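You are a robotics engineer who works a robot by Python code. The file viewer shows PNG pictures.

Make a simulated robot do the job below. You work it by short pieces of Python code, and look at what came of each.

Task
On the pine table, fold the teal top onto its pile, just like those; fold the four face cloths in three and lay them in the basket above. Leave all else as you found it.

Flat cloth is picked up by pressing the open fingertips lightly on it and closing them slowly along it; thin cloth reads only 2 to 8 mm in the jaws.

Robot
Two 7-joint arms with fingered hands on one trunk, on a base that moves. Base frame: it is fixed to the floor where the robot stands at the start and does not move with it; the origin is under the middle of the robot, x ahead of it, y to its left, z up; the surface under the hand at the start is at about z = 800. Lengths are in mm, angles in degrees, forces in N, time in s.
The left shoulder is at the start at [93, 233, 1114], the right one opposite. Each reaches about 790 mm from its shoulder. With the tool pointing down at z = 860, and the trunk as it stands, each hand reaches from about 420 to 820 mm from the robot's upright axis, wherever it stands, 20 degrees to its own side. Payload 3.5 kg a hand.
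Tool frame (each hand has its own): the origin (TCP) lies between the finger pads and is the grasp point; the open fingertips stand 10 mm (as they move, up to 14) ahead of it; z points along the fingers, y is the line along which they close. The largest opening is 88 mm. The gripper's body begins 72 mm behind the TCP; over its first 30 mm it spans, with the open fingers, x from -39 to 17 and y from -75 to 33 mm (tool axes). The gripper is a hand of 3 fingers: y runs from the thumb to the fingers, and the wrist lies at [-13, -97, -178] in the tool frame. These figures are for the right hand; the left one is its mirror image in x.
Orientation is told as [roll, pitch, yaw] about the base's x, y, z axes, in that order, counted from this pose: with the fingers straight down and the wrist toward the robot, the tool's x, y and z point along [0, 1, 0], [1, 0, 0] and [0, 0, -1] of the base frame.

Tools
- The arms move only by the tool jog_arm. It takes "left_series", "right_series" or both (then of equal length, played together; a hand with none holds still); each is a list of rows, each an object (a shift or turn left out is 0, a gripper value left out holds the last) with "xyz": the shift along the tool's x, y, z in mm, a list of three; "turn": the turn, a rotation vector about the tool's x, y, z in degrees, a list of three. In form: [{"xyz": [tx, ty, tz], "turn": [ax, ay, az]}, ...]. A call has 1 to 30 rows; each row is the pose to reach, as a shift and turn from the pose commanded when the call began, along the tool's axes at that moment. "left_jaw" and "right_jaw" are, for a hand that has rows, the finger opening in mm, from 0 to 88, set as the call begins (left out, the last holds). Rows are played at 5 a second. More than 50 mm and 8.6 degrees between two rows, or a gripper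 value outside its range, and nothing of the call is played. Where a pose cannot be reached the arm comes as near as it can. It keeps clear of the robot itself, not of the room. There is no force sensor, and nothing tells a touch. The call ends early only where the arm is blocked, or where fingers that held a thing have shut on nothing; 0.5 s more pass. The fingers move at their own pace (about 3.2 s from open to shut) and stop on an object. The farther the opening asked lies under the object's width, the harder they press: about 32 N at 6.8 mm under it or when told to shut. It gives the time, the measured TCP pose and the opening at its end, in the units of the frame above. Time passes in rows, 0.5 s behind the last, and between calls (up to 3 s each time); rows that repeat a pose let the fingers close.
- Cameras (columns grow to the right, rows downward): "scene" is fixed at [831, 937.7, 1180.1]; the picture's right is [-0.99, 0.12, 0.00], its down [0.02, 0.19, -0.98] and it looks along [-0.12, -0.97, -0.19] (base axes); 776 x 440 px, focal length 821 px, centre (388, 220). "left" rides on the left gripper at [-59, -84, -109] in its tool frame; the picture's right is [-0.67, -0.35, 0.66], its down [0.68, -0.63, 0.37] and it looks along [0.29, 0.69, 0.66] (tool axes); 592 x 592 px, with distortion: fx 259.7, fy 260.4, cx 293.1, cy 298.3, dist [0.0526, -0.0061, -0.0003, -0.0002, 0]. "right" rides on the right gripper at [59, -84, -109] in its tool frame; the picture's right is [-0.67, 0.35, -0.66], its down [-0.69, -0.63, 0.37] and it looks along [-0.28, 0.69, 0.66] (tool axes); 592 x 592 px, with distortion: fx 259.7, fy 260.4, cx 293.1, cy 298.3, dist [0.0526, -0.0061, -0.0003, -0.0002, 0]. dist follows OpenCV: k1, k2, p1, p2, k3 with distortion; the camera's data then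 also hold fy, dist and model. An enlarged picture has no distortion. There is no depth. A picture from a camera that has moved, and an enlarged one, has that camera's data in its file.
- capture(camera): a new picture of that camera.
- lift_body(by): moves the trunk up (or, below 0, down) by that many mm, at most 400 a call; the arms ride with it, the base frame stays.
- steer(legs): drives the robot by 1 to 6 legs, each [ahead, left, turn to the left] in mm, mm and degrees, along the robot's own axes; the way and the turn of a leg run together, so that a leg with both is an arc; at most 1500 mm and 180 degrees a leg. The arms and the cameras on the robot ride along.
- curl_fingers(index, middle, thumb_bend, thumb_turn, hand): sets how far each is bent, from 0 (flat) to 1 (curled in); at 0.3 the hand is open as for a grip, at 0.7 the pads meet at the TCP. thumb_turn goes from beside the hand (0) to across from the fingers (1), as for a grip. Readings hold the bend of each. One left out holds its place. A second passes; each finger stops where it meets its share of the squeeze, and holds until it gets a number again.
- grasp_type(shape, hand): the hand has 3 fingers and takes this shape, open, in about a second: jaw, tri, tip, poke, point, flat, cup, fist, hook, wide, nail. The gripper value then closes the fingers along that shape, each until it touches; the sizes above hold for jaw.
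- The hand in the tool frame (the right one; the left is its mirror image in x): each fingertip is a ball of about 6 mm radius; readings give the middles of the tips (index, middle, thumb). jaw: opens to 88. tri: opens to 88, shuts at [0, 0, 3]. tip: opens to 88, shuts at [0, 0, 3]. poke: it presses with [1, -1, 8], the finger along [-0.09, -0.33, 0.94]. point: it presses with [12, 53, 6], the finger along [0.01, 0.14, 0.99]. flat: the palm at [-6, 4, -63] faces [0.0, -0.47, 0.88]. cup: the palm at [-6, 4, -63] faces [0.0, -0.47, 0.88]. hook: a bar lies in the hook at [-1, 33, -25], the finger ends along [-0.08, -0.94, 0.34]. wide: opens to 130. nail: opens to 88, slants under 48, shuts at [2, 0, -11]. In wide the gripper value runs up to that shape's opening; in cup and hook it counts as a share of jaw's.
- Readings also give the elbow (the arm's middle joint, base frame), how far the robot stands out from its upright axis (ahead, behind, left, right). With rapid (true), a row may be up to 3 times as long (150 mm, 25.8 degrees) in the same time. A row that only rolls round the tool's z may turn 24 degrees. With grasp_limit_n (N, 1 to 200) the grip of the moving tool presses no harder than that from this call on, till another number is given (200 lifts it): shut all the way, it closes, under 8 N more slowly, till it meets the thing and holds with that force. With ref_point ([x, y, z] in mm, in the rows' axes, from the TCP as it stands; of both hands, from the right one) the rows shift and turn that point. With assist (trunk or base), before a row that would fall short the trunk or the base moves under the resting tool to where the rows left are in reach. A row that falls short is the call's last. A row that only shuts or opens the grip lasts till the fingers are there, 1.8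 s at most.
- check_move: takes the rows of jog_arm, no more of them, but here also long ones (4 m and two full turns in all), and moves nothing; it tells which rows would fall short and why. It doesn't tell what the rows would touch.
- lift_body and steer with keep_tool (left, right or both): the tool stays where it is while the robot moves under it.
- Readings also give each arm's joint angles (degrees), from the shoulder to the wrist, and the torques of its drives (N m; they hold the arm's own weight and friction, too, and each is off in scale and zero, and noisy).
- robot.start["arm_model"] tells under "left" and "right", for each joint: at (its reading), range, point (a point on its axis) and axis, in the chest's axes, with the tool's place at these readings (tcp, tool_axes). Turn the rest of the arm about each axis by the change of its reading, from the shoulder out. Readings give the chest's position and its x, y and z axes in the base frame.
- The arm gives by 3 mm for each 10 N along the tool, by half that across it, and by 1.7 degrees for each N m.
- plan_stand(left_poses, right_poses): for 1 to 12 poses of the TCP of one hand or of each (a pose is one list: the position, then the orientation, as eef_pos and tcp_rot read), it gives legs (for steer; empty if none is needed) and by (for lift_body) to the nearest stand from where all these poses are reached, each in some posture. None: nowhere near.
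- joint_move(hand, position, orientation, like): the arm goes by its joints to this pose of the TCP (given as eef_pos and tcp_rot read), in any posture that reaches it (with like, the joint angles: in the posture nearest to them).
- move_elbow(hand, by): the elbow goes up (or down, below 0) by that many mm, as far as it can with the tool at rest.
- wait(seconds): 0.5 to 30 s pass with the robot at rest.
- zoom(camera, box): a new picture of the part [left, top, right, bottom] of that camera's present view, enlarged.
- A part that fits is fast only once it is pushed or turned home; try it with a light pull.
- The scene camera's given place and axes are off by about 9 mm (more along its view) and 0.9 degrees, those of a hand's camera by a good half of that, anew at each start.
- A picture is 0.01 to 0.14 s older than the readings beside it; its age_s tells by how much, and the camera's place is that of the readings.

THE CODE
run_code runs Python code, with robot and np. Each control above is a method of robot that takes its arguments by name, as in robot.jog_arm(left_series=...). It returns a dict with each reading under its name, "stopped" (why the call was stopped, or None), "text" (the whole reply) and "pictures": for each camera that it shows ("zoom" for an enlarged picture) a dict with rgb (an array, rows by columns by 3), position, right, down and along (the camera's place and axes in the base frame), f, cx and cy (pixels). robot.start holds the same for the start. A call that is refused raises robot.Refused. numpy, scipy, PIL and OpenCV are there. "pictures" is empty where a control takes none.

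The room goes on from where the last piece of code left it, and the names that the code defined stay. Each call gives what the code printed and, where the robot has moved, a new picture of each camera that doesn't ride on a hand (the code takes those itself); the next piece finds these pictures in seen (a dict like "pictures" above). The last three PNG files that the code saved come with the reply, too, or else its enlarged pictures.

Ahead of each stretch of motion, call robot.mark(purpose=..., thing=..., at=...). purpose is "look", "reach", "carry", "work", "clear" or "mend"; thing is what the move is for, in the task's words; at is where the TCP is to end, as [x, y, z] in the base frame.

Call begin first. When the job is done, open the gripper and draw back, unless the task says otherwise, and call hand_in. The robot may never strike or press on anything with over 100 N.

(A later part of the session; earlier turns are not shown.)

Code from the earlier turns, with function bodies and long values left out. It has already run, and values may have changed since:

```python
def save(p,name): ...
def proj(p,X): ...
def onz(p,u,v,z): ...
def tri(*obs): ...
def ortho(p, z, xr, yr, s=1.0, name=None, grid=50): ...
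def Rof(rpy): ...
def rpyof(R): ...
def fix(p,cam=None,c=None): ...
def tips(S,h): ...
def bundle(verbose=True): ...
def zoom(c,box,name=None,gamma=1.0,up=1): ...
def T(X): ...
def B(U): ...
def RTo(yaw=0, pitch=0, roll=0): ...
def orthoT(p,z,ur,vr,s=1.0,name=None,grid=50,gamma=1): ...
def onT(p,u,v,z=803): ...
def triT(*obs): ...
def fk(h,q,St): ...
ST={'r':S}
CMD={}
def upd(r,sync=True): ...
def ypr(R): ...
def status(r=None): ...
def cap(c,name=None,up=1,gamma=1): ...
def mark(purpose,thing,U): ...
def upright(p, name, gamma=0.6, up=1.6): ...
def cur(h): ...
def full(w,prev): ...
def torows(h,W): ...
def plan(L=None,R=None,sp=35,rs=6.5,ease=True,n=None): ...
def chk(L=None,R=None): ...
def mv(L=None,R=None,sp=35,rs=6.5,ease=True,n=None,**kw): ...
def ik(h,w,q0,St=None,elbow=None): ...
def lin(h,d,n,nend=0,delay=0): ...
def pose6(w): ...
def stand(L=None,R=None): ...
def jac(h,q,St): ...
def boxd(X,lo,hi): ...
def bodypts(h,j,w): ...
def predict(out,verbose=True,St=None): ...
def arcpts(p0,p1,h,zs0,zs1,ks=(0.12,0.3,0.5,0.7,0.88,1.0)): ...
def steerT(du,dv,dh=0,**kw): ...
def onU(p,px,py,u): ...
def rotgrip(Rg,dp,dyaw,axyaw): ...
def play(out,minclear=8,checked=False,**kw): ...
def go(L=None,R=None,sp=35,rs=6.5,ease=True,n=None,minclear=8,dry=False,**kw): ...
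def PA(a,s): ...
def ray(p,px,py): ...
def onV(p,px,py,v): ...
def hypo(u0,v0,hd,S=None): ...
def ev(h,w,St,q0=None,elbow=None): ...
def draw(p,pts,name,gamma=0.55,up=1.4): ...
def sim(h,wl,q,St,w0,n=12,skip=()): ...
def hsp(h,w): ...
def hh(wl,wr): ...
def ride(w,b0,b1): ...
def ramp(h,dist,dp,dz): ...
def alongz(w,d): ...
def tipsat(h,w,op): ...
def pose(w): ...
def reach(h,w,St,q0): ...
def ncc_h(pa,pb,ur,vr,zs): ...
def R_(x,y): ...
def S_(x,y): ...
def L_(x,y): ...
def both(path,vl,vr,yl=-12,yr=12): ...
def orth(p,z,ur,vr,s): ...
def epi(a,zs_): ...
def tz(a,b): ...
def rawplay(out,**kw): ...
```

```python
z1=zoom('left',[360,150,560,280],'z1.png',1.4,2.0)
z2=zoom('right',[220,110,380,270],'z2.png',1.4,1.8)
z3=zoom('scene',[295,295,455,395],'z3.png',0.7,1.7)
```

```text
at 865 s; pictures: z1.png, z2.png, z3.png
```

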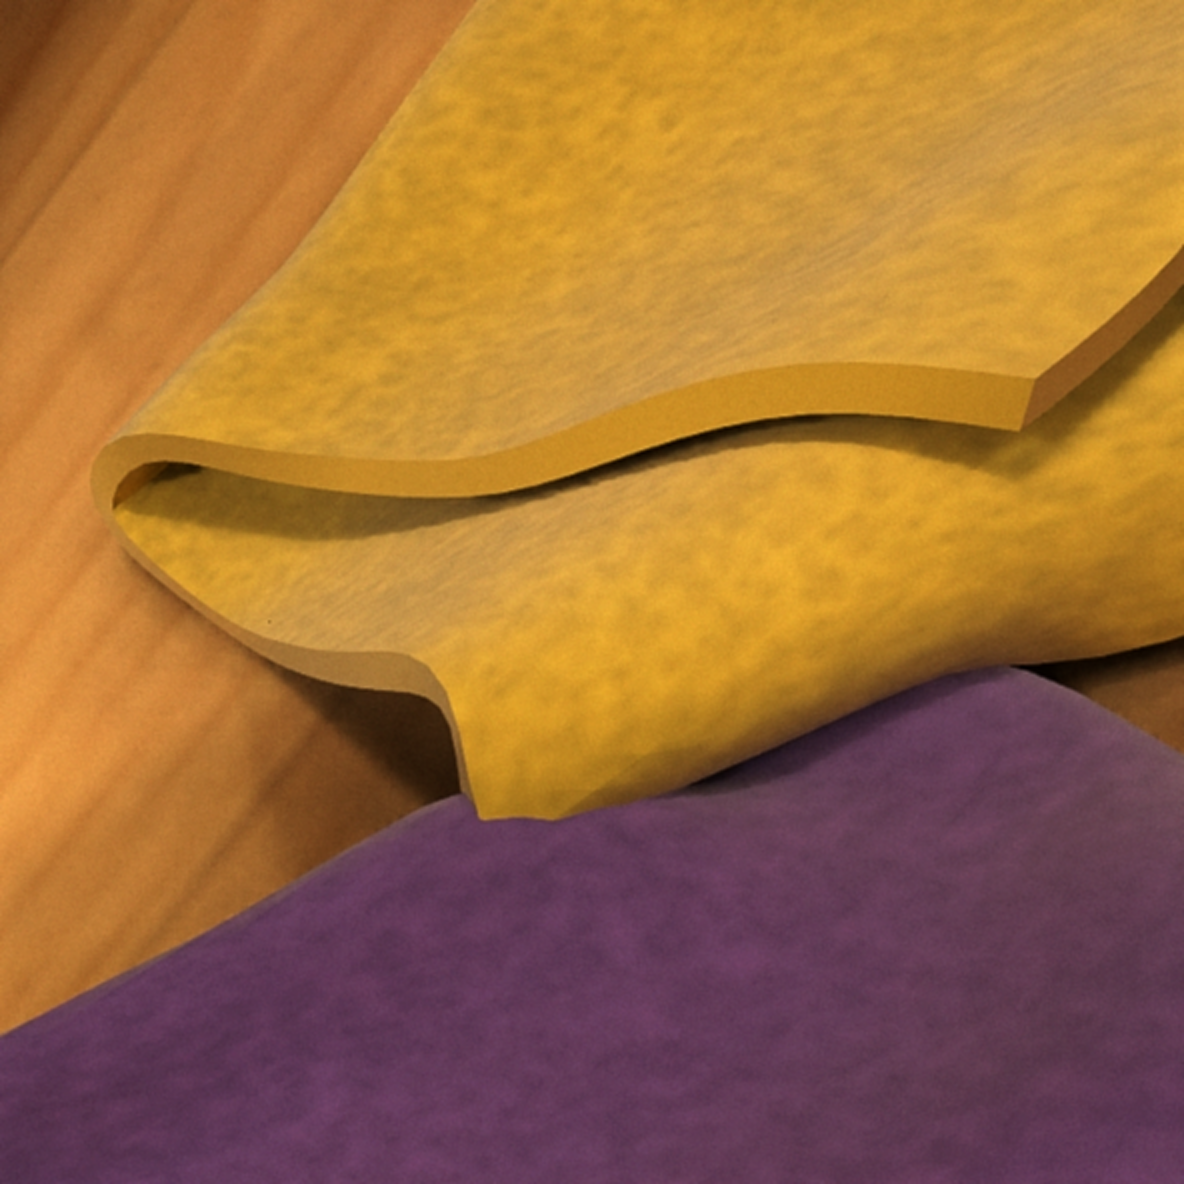

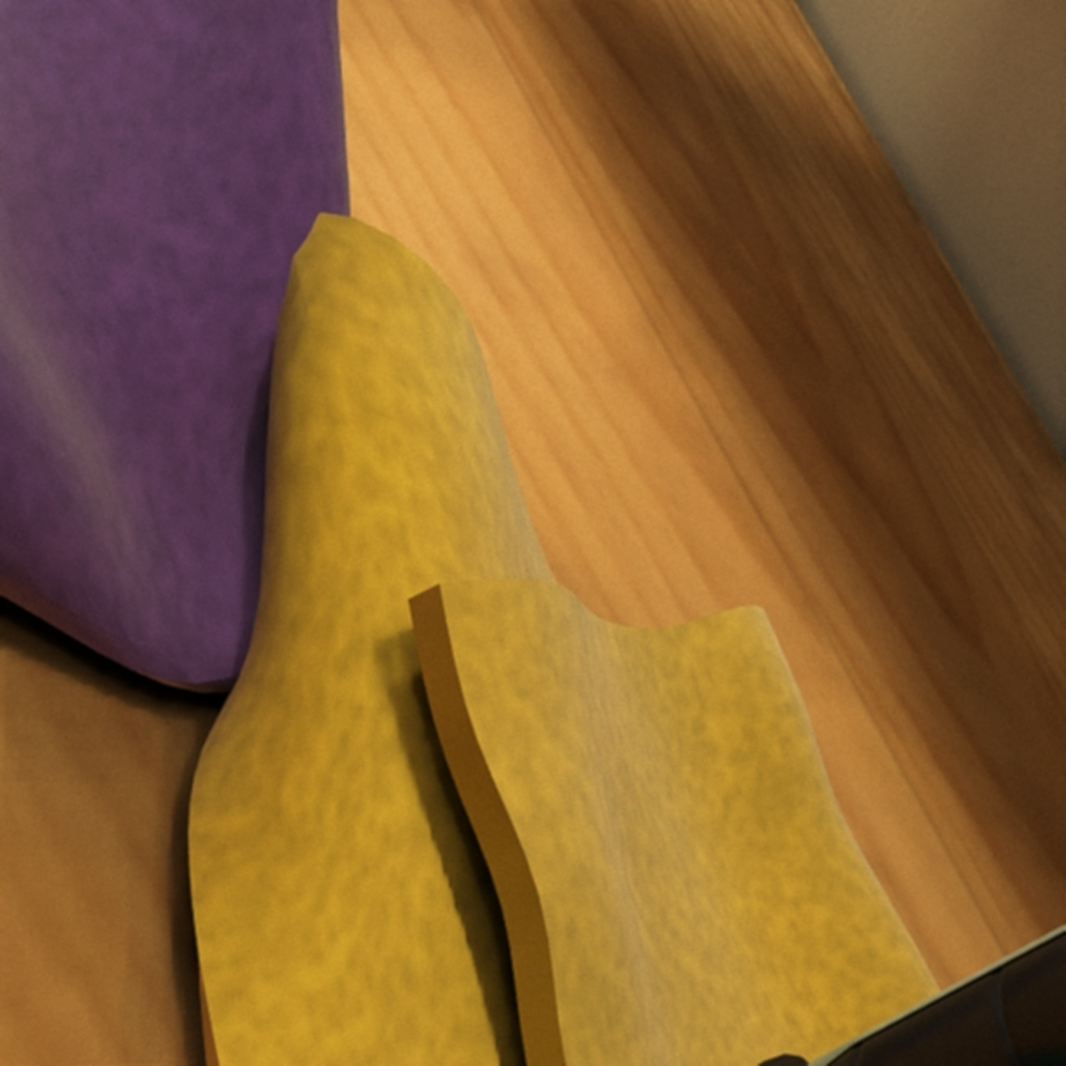

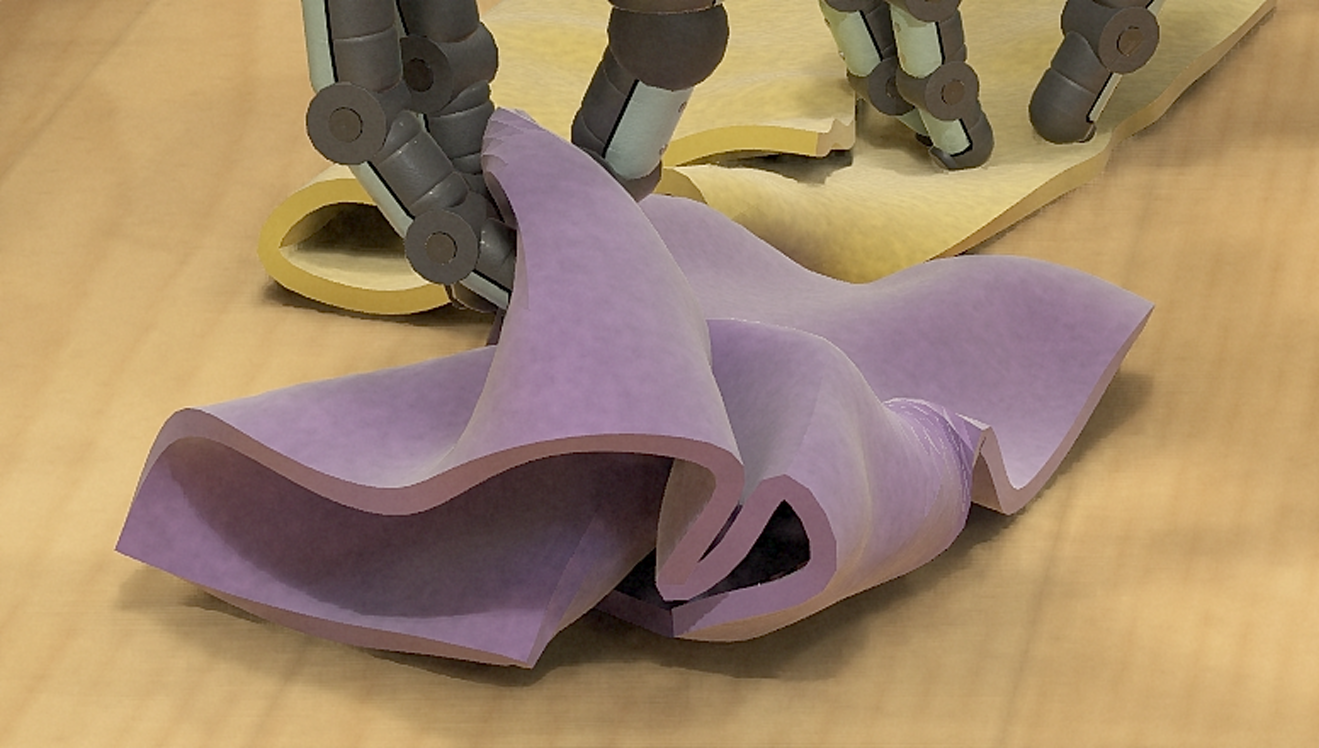

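```python
def t3(a,b): 
    P,e=triT((z1,a[0]/2,a[1]/2),(z2,b[0]/1.8,b[1]/1.8));return P.round(1),e
Y2=t3((1028,405),(425,592));En=t3((478,818),(322,214));print(Y2,En,t3((130,440),(755,607)),t3((445,680),(440,280)),t3((560,820),(294,258)))
def t4(a,b):
    P,e=triT((z1,a[0]/2,a[1]/2),(z3,b[0]/1.7,b[1]/1.7));return P.round(1),e
Cr=t4((103,490),(270,245));Lo=t4((230,630),(390,305));print('crease',Cr,'low',Lo,'Y2',t4((1028,405),(818,140)))
pr=cap('right','pr.png',1.5,1.1)
for px in [(490,887),(440,700),(415,560),(392,480),(376,380),(376,345),(385,320)]: print(px,onT(pr,px[0]/1.5,px[1]/1.5,804).round(0))
zs=zoom('scene',[400,270,480,330]);zs2=zoom('scene',[400,270,480,330],'zs.png',0.9,1.0)
print([T(t).round(1) for t in tips(ST['r'],'left')])
```

```text
(array([696. ,  89.1, 831.7]), [0.4, 0.4]) (array([709.1, 133.7, 833.8]), [0.2, 0.2]) (array([784.3, 101. , 823.5]), [0.2, 0.2]) (array([717.8, 124.7, 837.3]), [0.3, 0.3]) (array([705.2, 130.3, 830.6]), [0.4, 0.4])
crease (array([795.6, 101.5, 810.5]), [1.3, 1.3]) low (array([771.1, 110.6, 802.9]), [0.4, 0.4]) Y2 (array([696.6,  88.1, 830. ]), [0.0, 0.0])
(490, 887) [631. -84. 804.]
(440, 700) [641. -41. 804.]
(415, 560) [656.  -1. 804.]
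(392, 480) [662.  28. 804.]
(376, 380) [678.  70. 804.]
(376, 345) [688.  87. 804.]
(385, 320) [702. 100. 804.]
[array([734.2, 215.1, 847.5]), array([723. , 232.8, 852.7]), array([720.9, 214.9, 848.8])]
at 865 s; pictures: pr.png, zs.png
```

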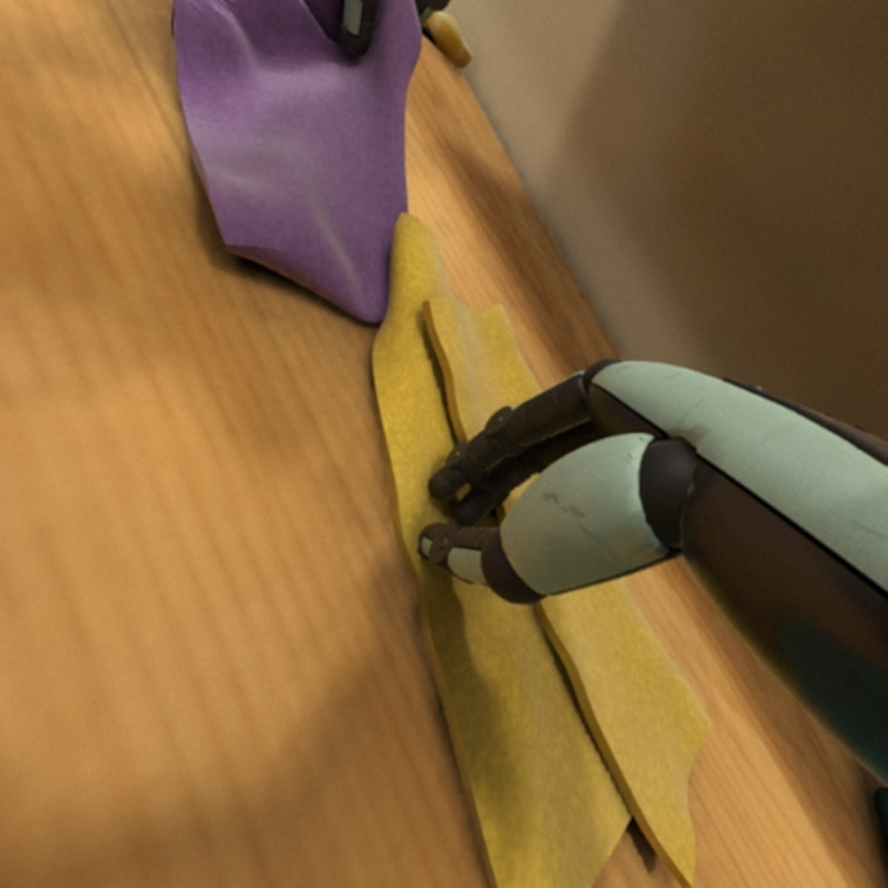

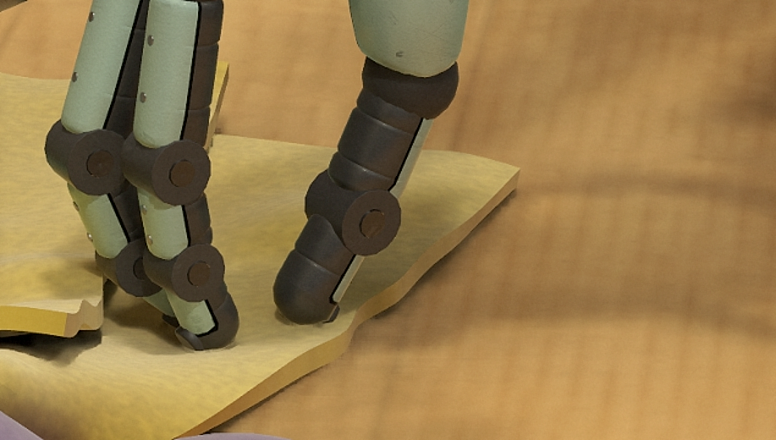

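```python
mark('mend','snag between the yellow and purple face cloths',(680,230,960))
rawplay({'left':lin('left',[-10,-40,-8,0,0],6,0),'right':lin('right',[0,0,22,0,0],6,0)})
go(L=[(723,192,845,-12,2,0)],R=[(668,-8,850,26,2,0)],n=6,lj=44,lim=18,quiet=True)
go(L=[(718,196,900,-14,2,0),(655,270,965,-25,2,0)],R=[(660,0,905,24,2,0),(640,40,955,20,2,0)],sp=22,rj=33)
zs=zoom('scene',[290,255,480,400],'zs.png',0.8,1.7)
pl=cap('left','pl.png',1.5,1.1);pr=cap('right','pr.png',1.5,1.1)
```

```text
t 866.9 stopped None base [193.3 -89. ] 0.2 chest [ 204.1  -88.7 1166.7] bow 7.0 travel [-243.0, 211.0] out [560.0, 250.0, 540.0, 310.0]
  left [723.3 191.4 844.6] [-12.    2.2  -0.1] w 0.0 elbow [ 375.   370.3 1000. ] q [ 29  53 -26 104  61 -72  47]
  right [669.5  -1.2 820.2] [28.   1.9 -0.2] w 13.0 elbow [ 480.9 -328.4  964. ] q [ 52  12 -57  91  42 -87  72]
[10.36, 5.34, 5.21, 3.49, 0.08, 0.33, 0.11] [11.41, -2.08, 4.43, 4.2, -0.09, 0.03, 0.23]
left clear {'table': 91} end elbow [378. 371. 999.] q [ 30  53 -26 104  61 -72  47] lim 40 err 0
right clear {'table': 70, 'rust': 96} end elbow [ 484. -329.  968.] q [ 53  13 -54  95  46 -94  75] lim 35 err 0
left clear {'table': 106} end elbow [ 307.  442. 1101.] q [ 16  78  -5 115  96 -70  25] lim 29 err 0
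right clear {'table': 100, 'rust': 100} end elbow [ 497. -257.  996.] q [  61    0  -47   97   57 -124   94] lim 23 err 0
t 872.0 stopped None base [193.3 -89. ] 0.2 chest [ 203.7  -88.1 1166.9] bow 7.0 travel [-243.0, 211.0] out [520.0, 250.0, 600.0, 300.0]
  left [654.5 271.5 964. ] [-25.2   2.1   0.1] w 44.1 elbow [ 303.3  439.9 1099. ] q [ 15  77  -3 115  96 -71  25]
  right [640.1  41.3 954.6] [20.3  1.8 -0.2] w 33.9 elbow [ 530.2 -280.8 1043. ] q [  71    8  -56   98   66 -117  103]
at 872 s; pictures: scene, zs.png, pl.png, pr.png
```

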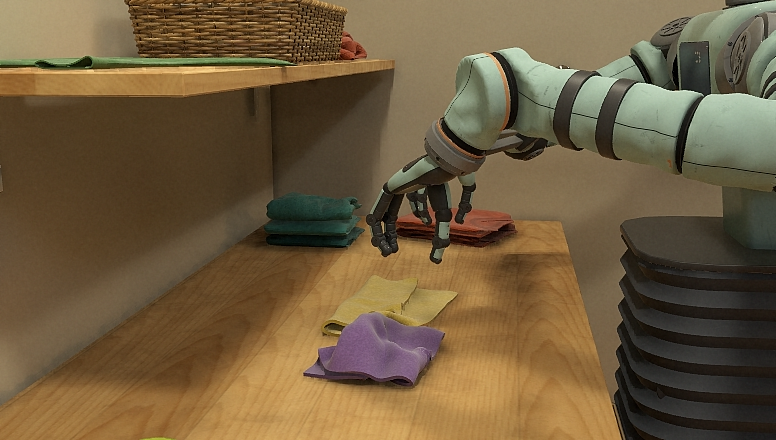

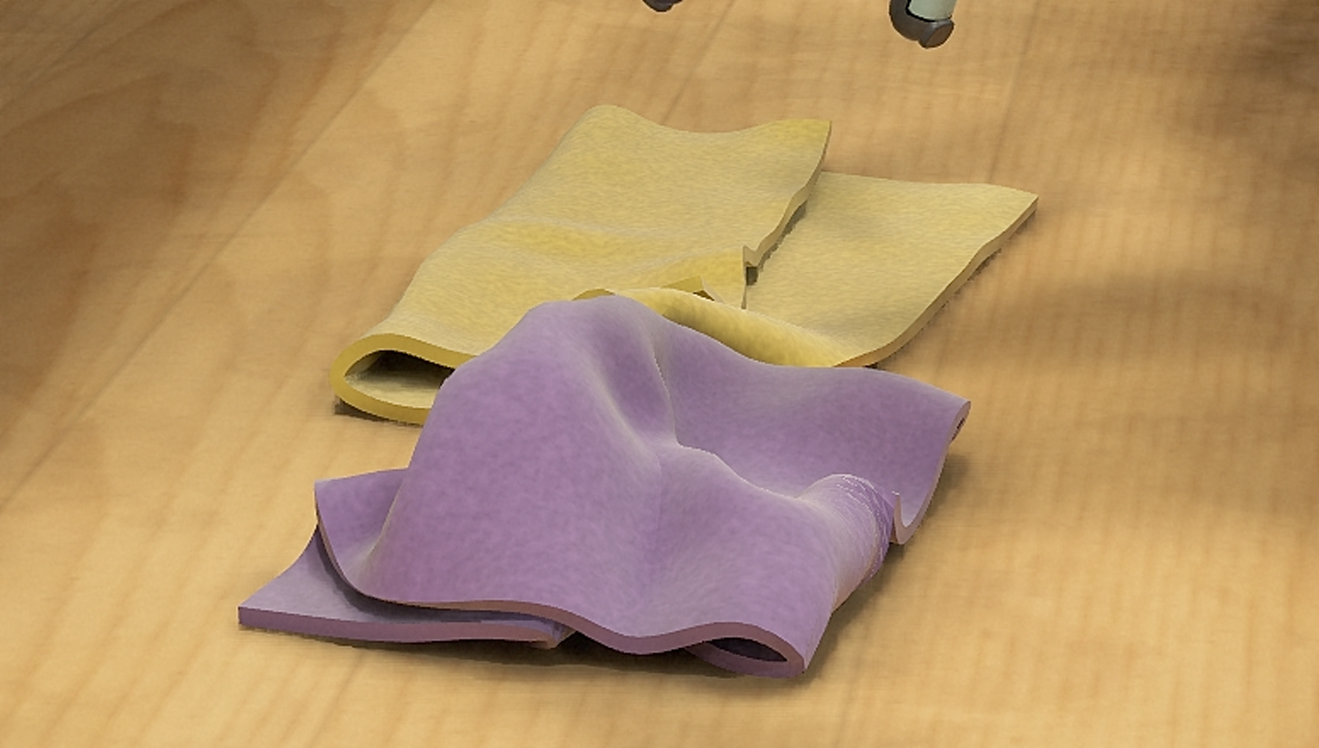

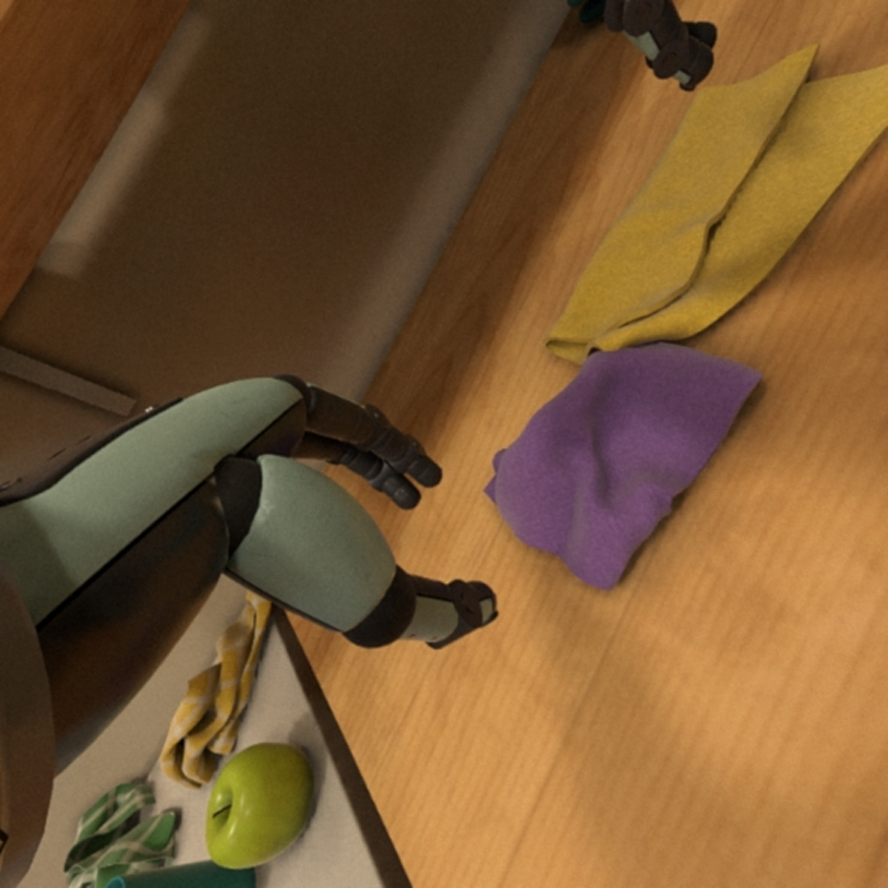

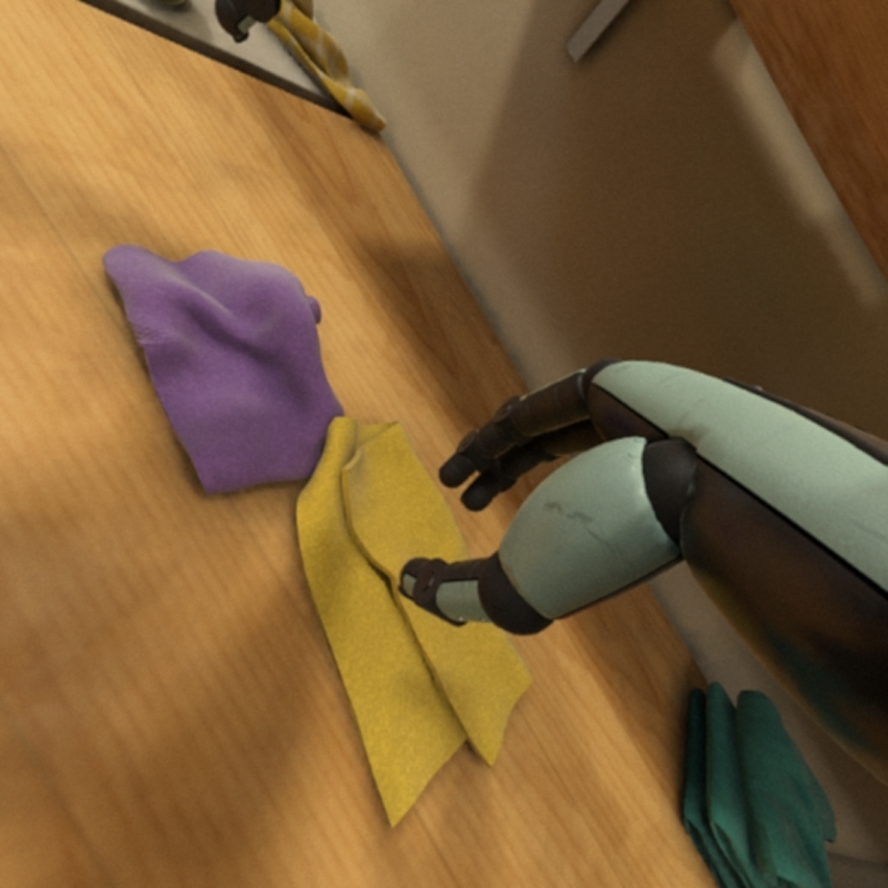

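```python
status()
pl=cap('left','pl.png',1.5,0.8)
pr=cap('right','pr.png',1.5,0.8)
ps=cap('scene','ps.png',1.5,0.8)
```

```text
t 872.0 stopped None base [193.3 -89. ] 0.2 chest [ 203.7  -88.1 1166.9] bow 7.0 travel [-243.0, 211.0] out [520.0, 250.0, 600.0, 300.0]
  left [654.5 271.5 964. ] [-25.2   2.1   0.1] w 44.1 elbow [ 303.3  439.9 1099. ] q [ 15  77  -3 115  96 -71  25]
  right [640.1  41.3 954.6] [20.3  1.8 -0.2] w 33.9 elbow [ 530.2 -280.8 1043. ] q [  71    8  -56   98   66 -117  103]
at 872 s; pictures: pl.png, pr.png, ps.png
```

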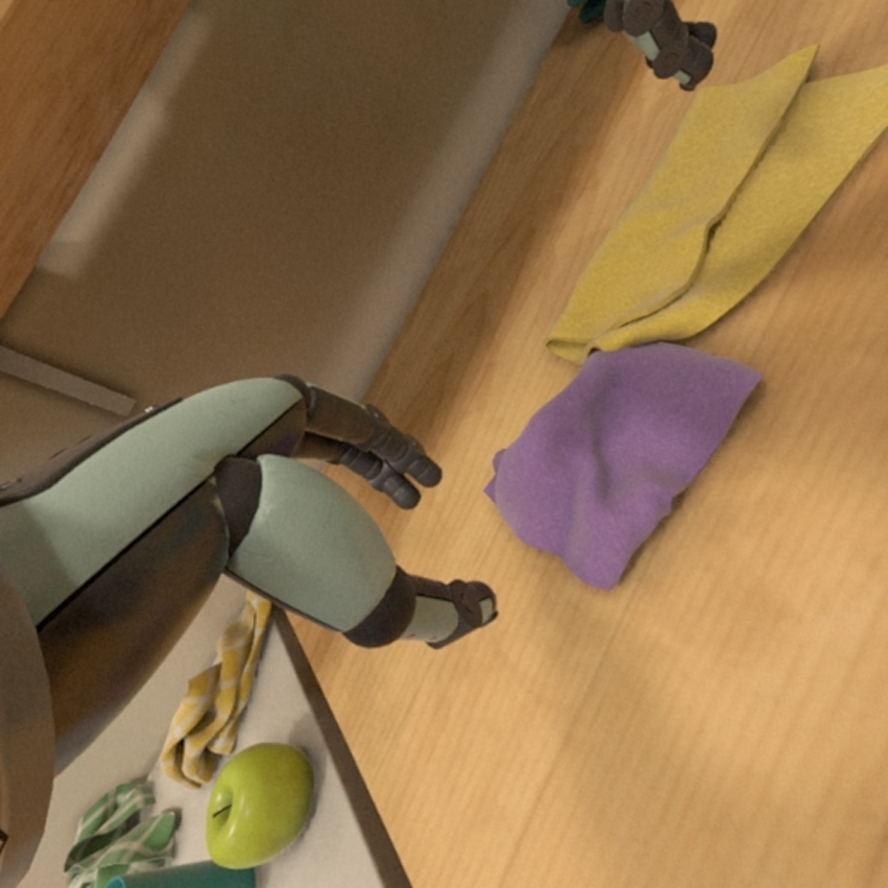

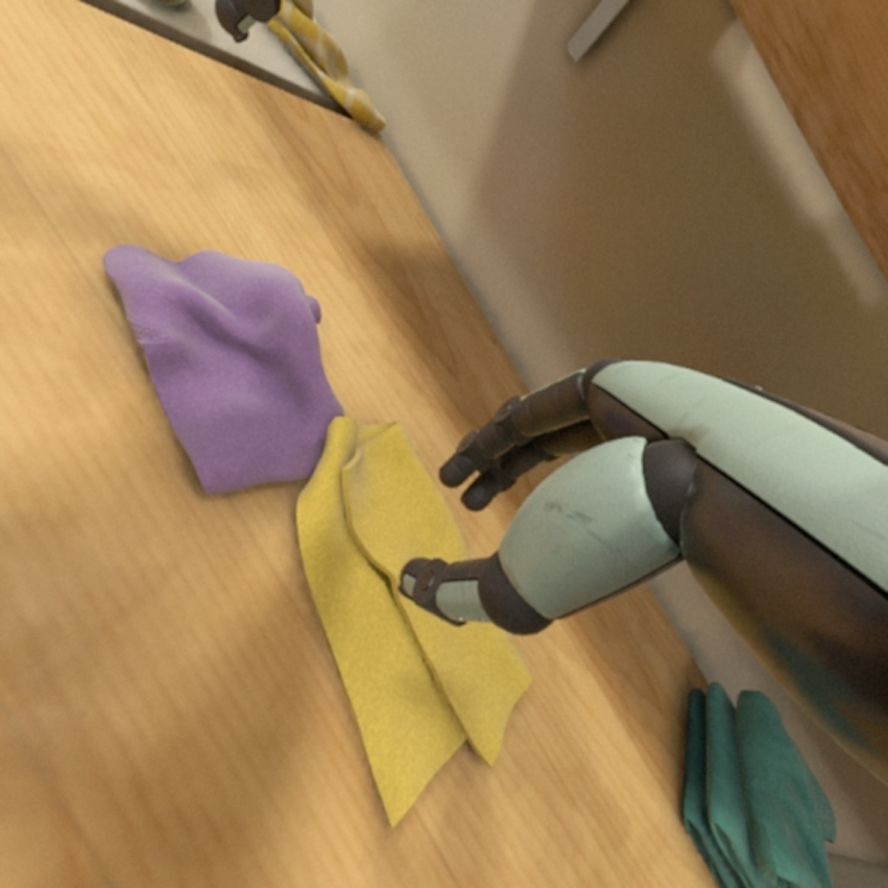

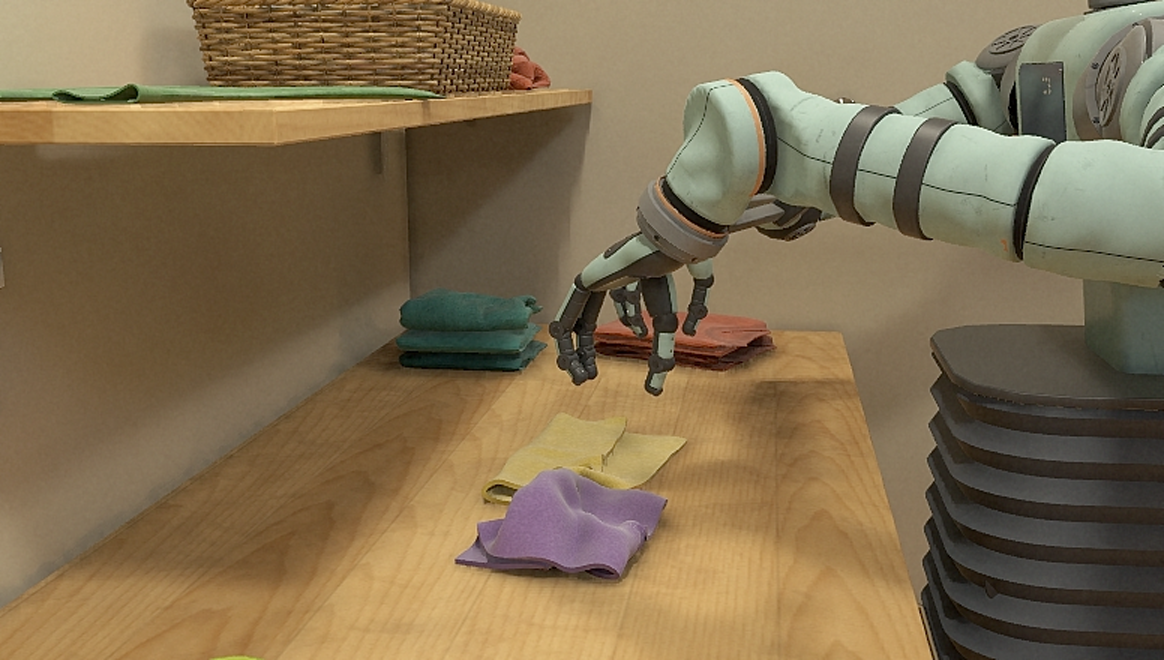

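```python
za=zoom('left',[330,170,460,300],'za.png',0.8,1.5)
zb=zoom('right',[160,230,290,360],'zb.png',0.8,1.5)
zs=zoom('scene',[290,265,470,395],'zs.png',0.8,1.5)
print(za['rgb'].shape, zs['rgb'].shape)
```

```text
(592, 592, 3) (440, 776, 3)
at 872 s; pictures: za.png, zb.png, zs.png
```

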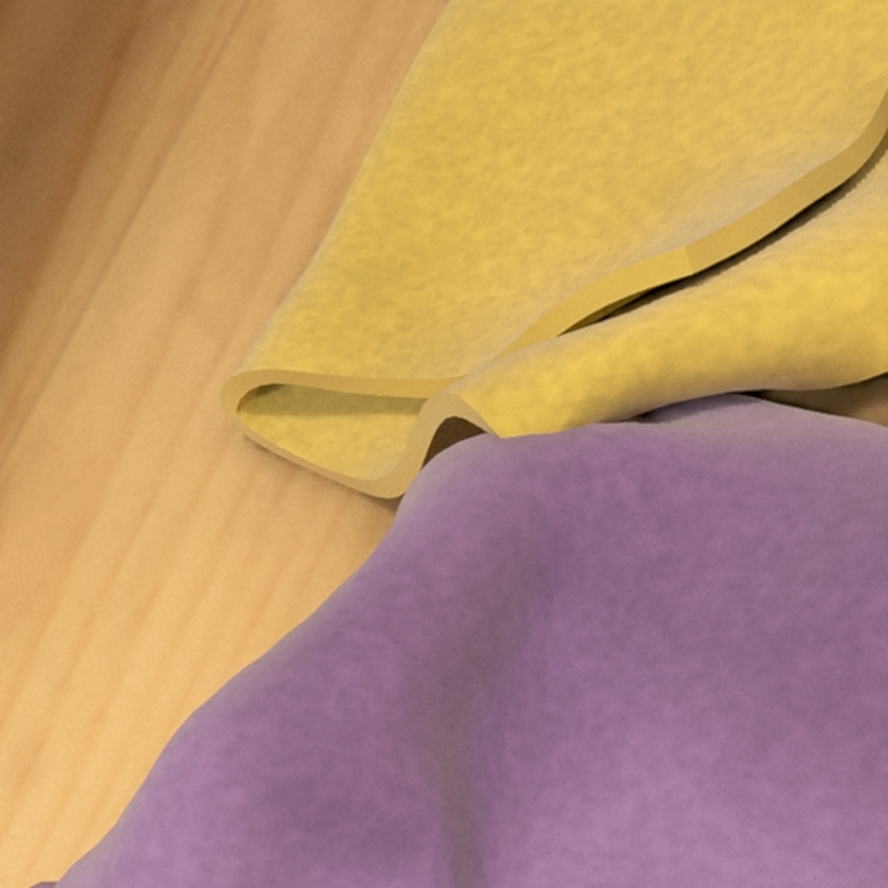

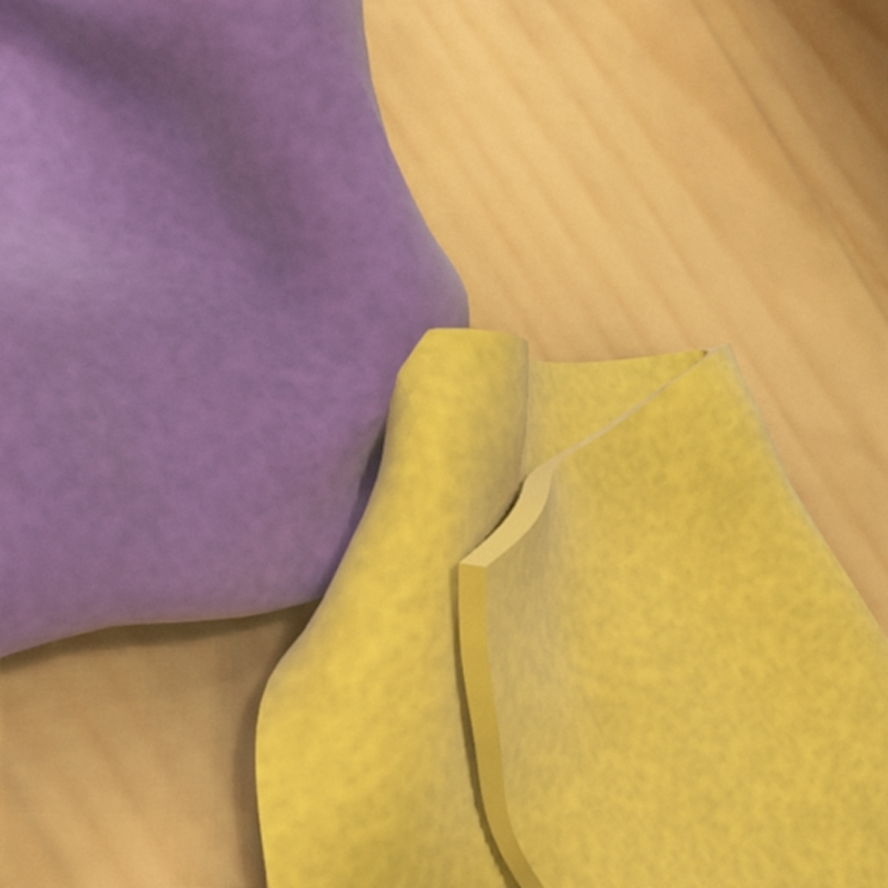

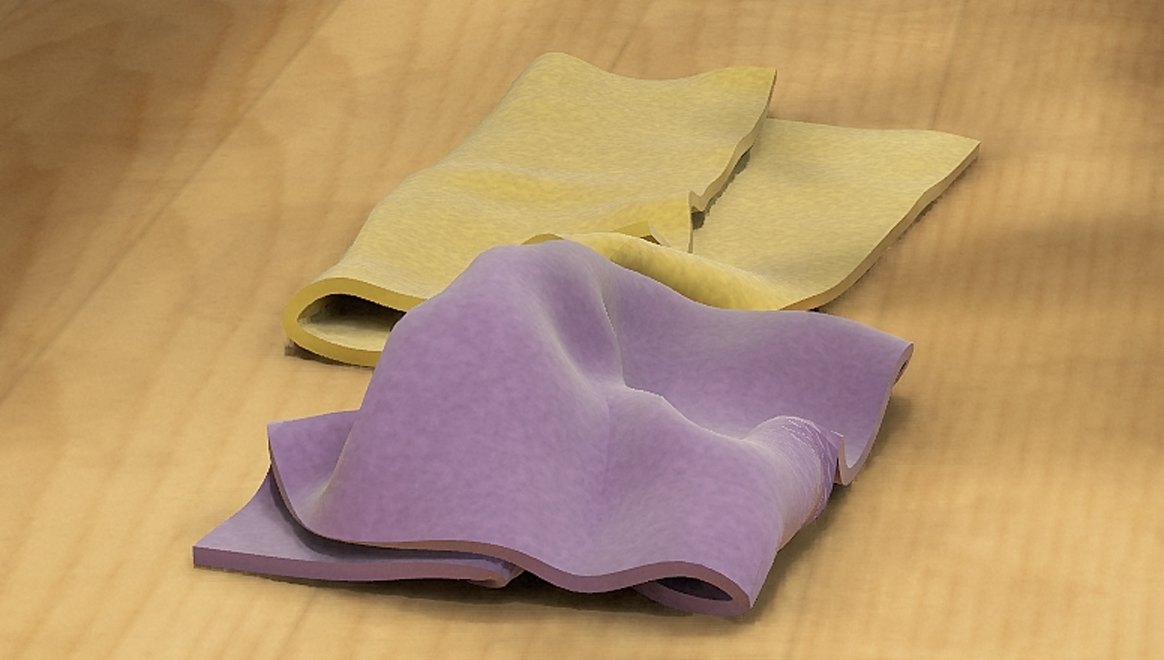

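```python
za=zoom('left',[390,280,490,380],'za.png',0.8,1.5)
zb=zoom('right',[50,160,160,270],'zb.png',0.8,1.5)
zs=zoom('scene',[370,320,470,390],'zs.png',0.8,1.5)
```

```text
at 872 s; pictures: za.png, zb.png, zs.png
```

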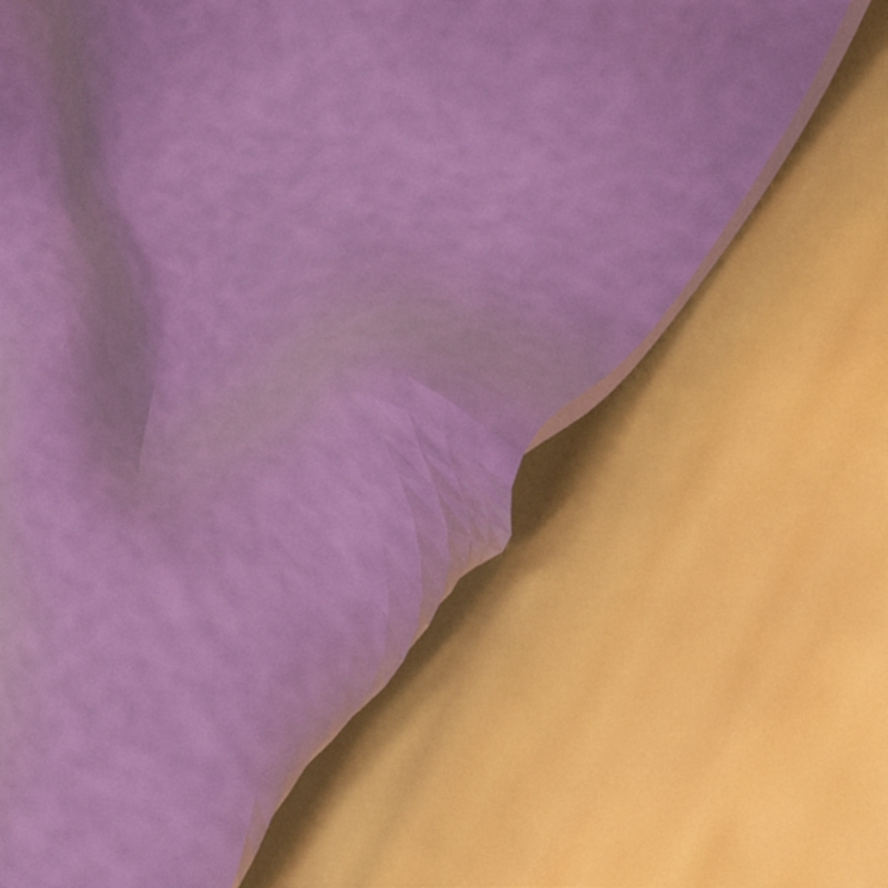

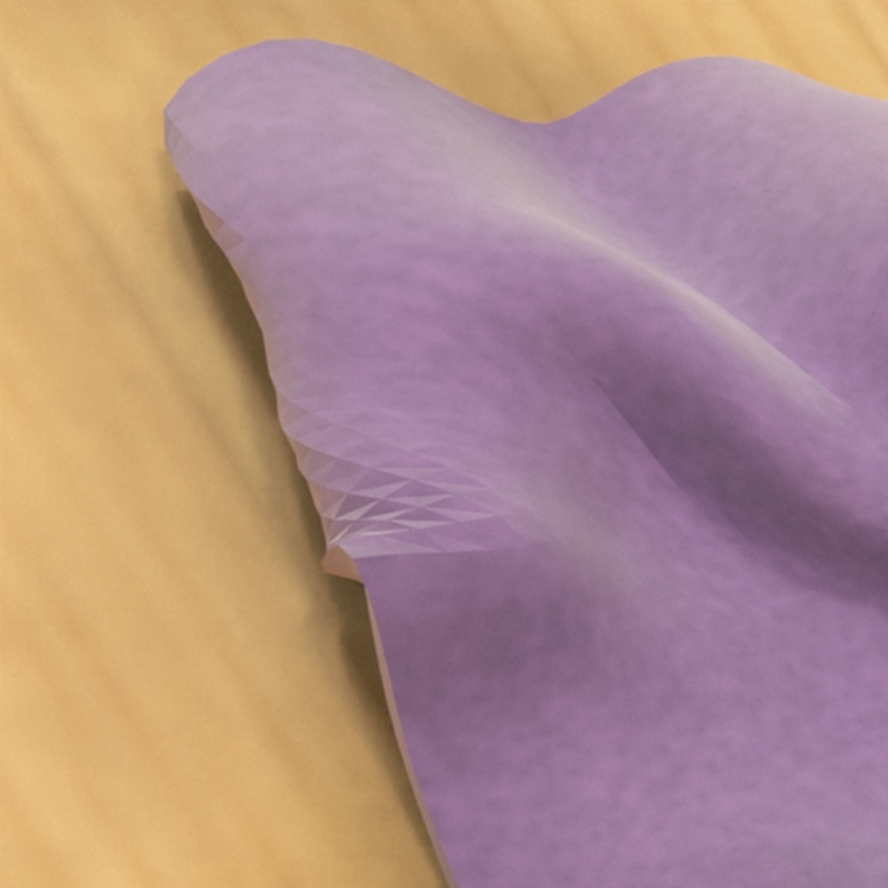

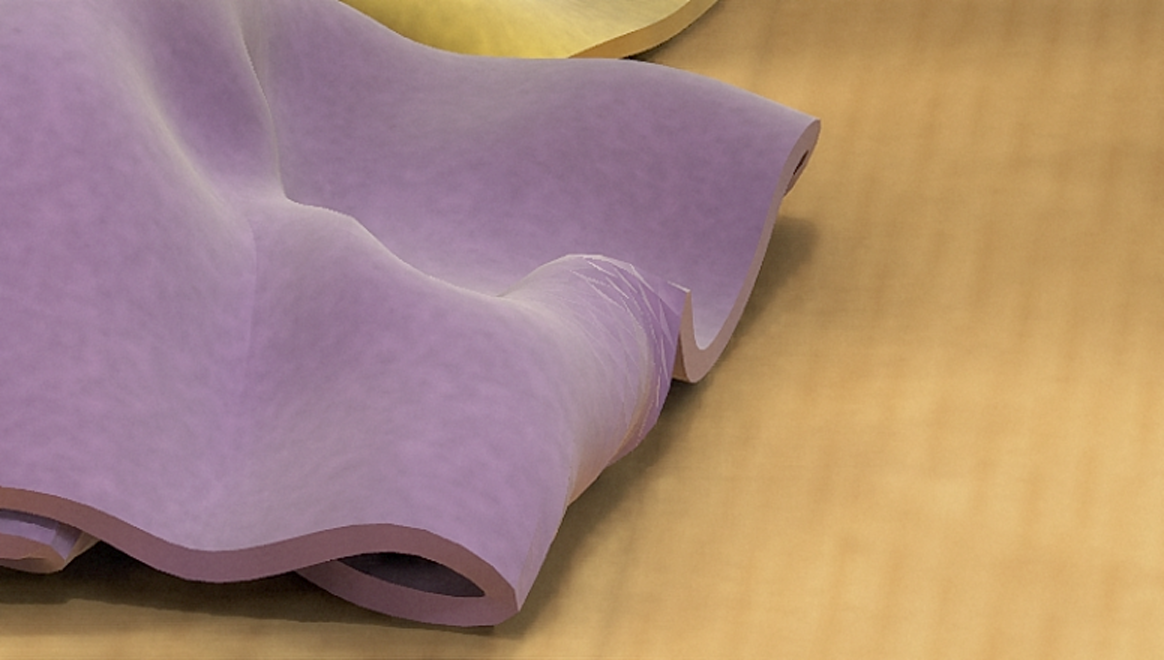

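```python
za=zoom('left',[310,215,520,405],'za.png',0.8,1.5)
zb=zoom('right',[55,145,255,345],'zb.png',0.8,1.5)
zs=zoom('scene',[290,290,460,395],'zs.png',0.8,1.5)
```

```text
at 872 s; pictures: za.png, zb.png, zs.png
```

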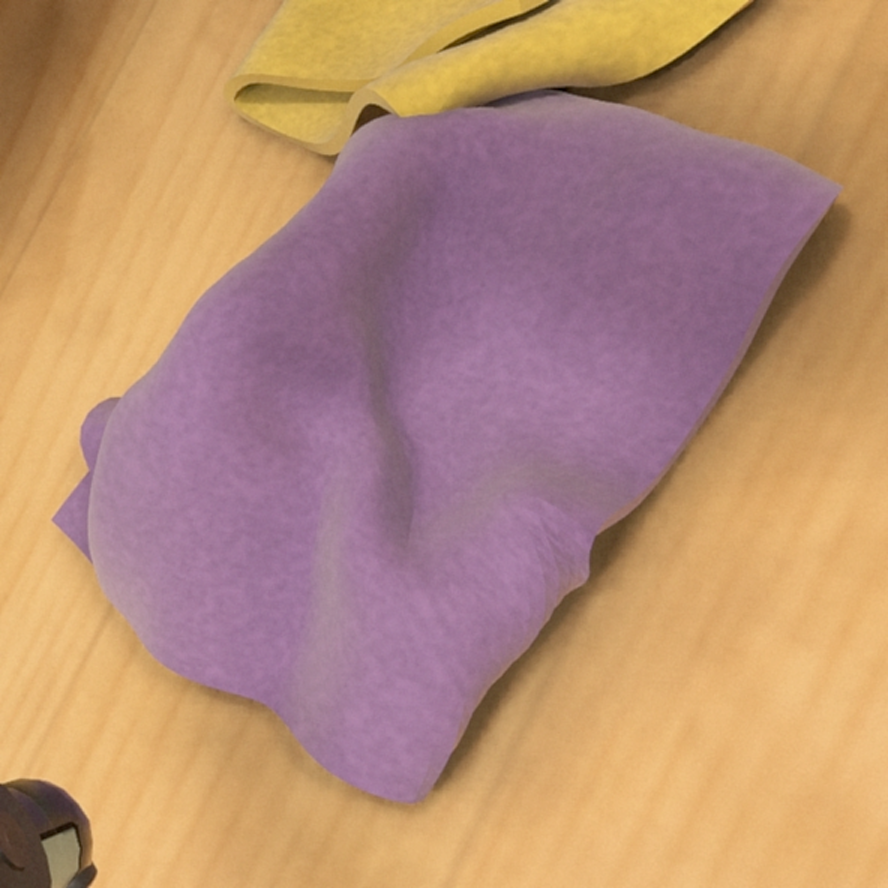

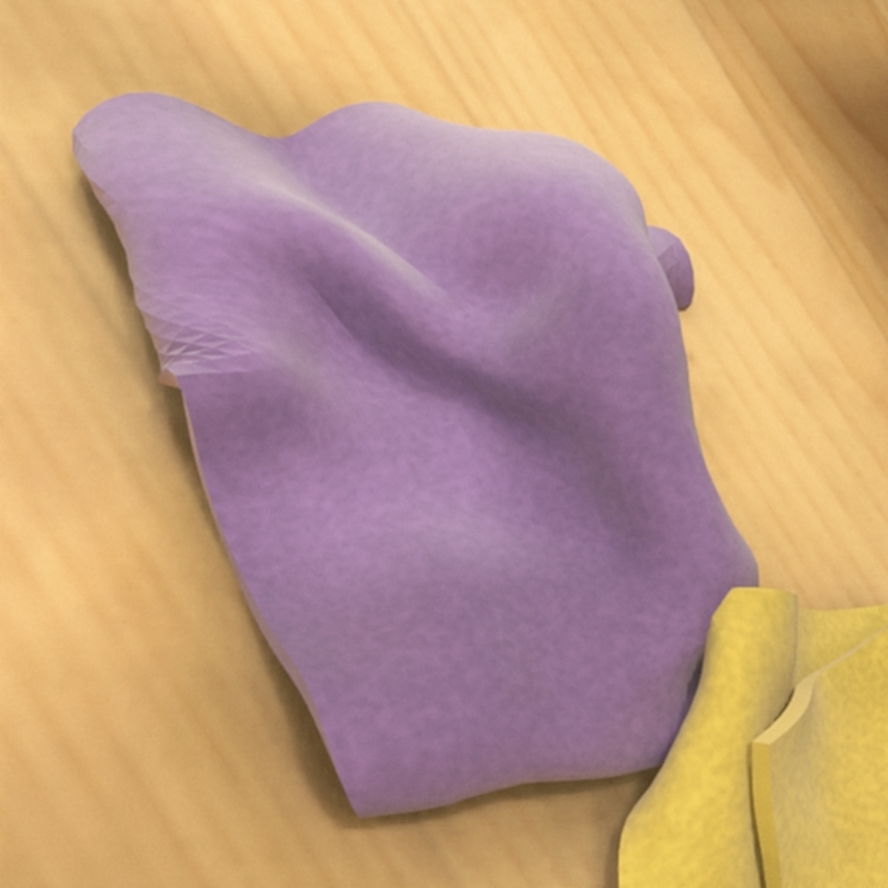

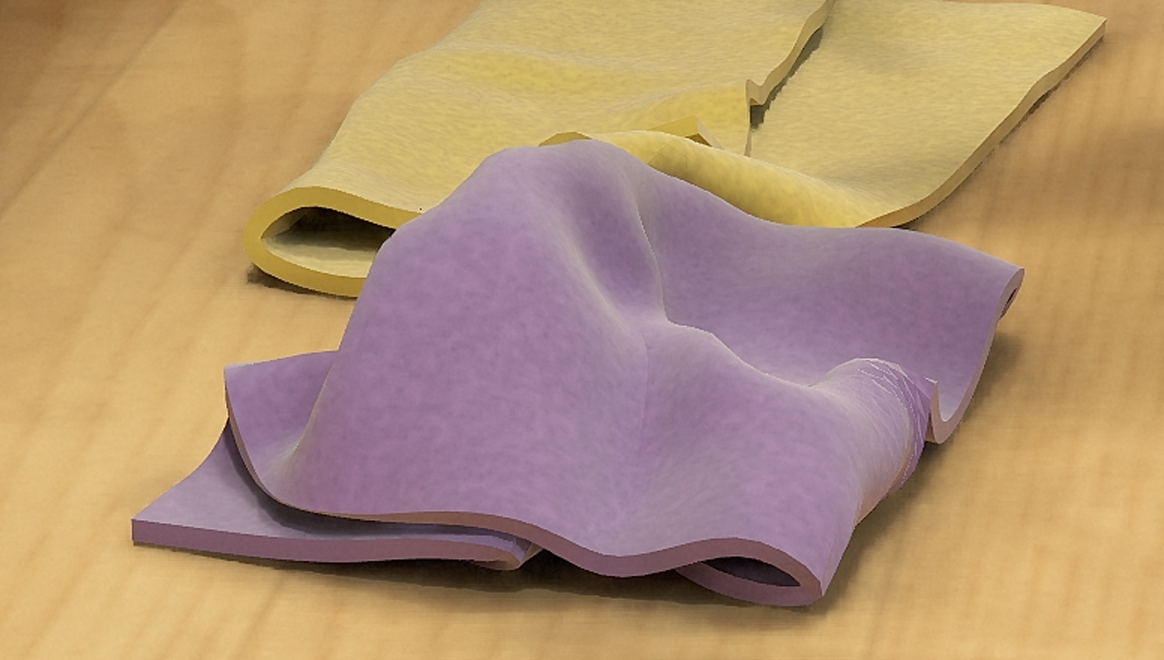

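```python
def tt(*o): 
    X,e=triT(*[(p,x/1.5,y/1.5) for p,x,y in o]);return np.round(X,1),np.round(e,1)
print('nr',tt((za,840,188),(zb,358,815),(zs,1022,270)))
print('nl',tt((za,420,800),(zb,75,140),(zs,822,595)))
print('kink',tt((za,585,565),(zb,165,380),(zs,932,382)))
print('P1',tt((za,52,518),(zs,133,522)))
print('raised',tt((za,100,400),(zb,690,300),(zs,226,368)),tt((za,82,440),(zb,670,232),(zs,226,368)))
print('link',tt((za,403,116),(zb,712,610)))
print('yhump',tt((za,372,92),(zb,735,588),(zs,565,133)))
for x,y in [(290,500),(480,515),(620,565),(750,540)]:
    print((x,y),[np.round(onT(zs,x/1.5,y/1.5,z)) for z in (808,815,822)])
orthoT(pl,815,(580,860),(20,330),2.5,'o1.png',gamma=0.8)
orthoT(pr,815,(580,860),(-200,330),1.6,'o2.png',gamma=0.8)
zs2=zoom('scene',[300,325,385,385],'zs2.png',0.6,1.5)
```

```text
nr (array([628.7, 111.4, 813.2]), array([2.3, 1.6, 1.4]))
nl (array([652.4, 266.4, 805.9]), array([0.5, 0.7, 0.4]))
kink (array([637.9, 204.2, 821.4]), array([3.6, 3.2, 2.6]))
P1 (array([784.9, 248.7, 805. ]), array([0.8, 0.8]))
raised (array([775.7, 208.6, 818.6]), array([3.1, 3.8, 1.9])) (array([771.9, 223.6, 825.3]), array([1.3, 1. , 1. ]))
link (array([714.3, 117.9, 832.9]), array([2.7, 2.7]))
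yhump (array([721. , 118. , 840.6]), array([2.9, 5.7, 3.4]))
(290, 500) [array([756., 242., 808.]), array([752., 259., 815.]), array([748., 276., 822.])]
(480, 515) [array([719., 244., 808.]), array([716., 261., 815.]), array([713., 278., 822.])]
(620, 565) [array([690., 263., 808.]), array([687., 280., 815.]), array([684., 296., 822.])]
(750, 540) [array([668., 248., 808.]), array([665., 265., 815.]), array([663., 282., 822.])]
at 872 s; pictures: o1.png, o2.png, zs2.png
```

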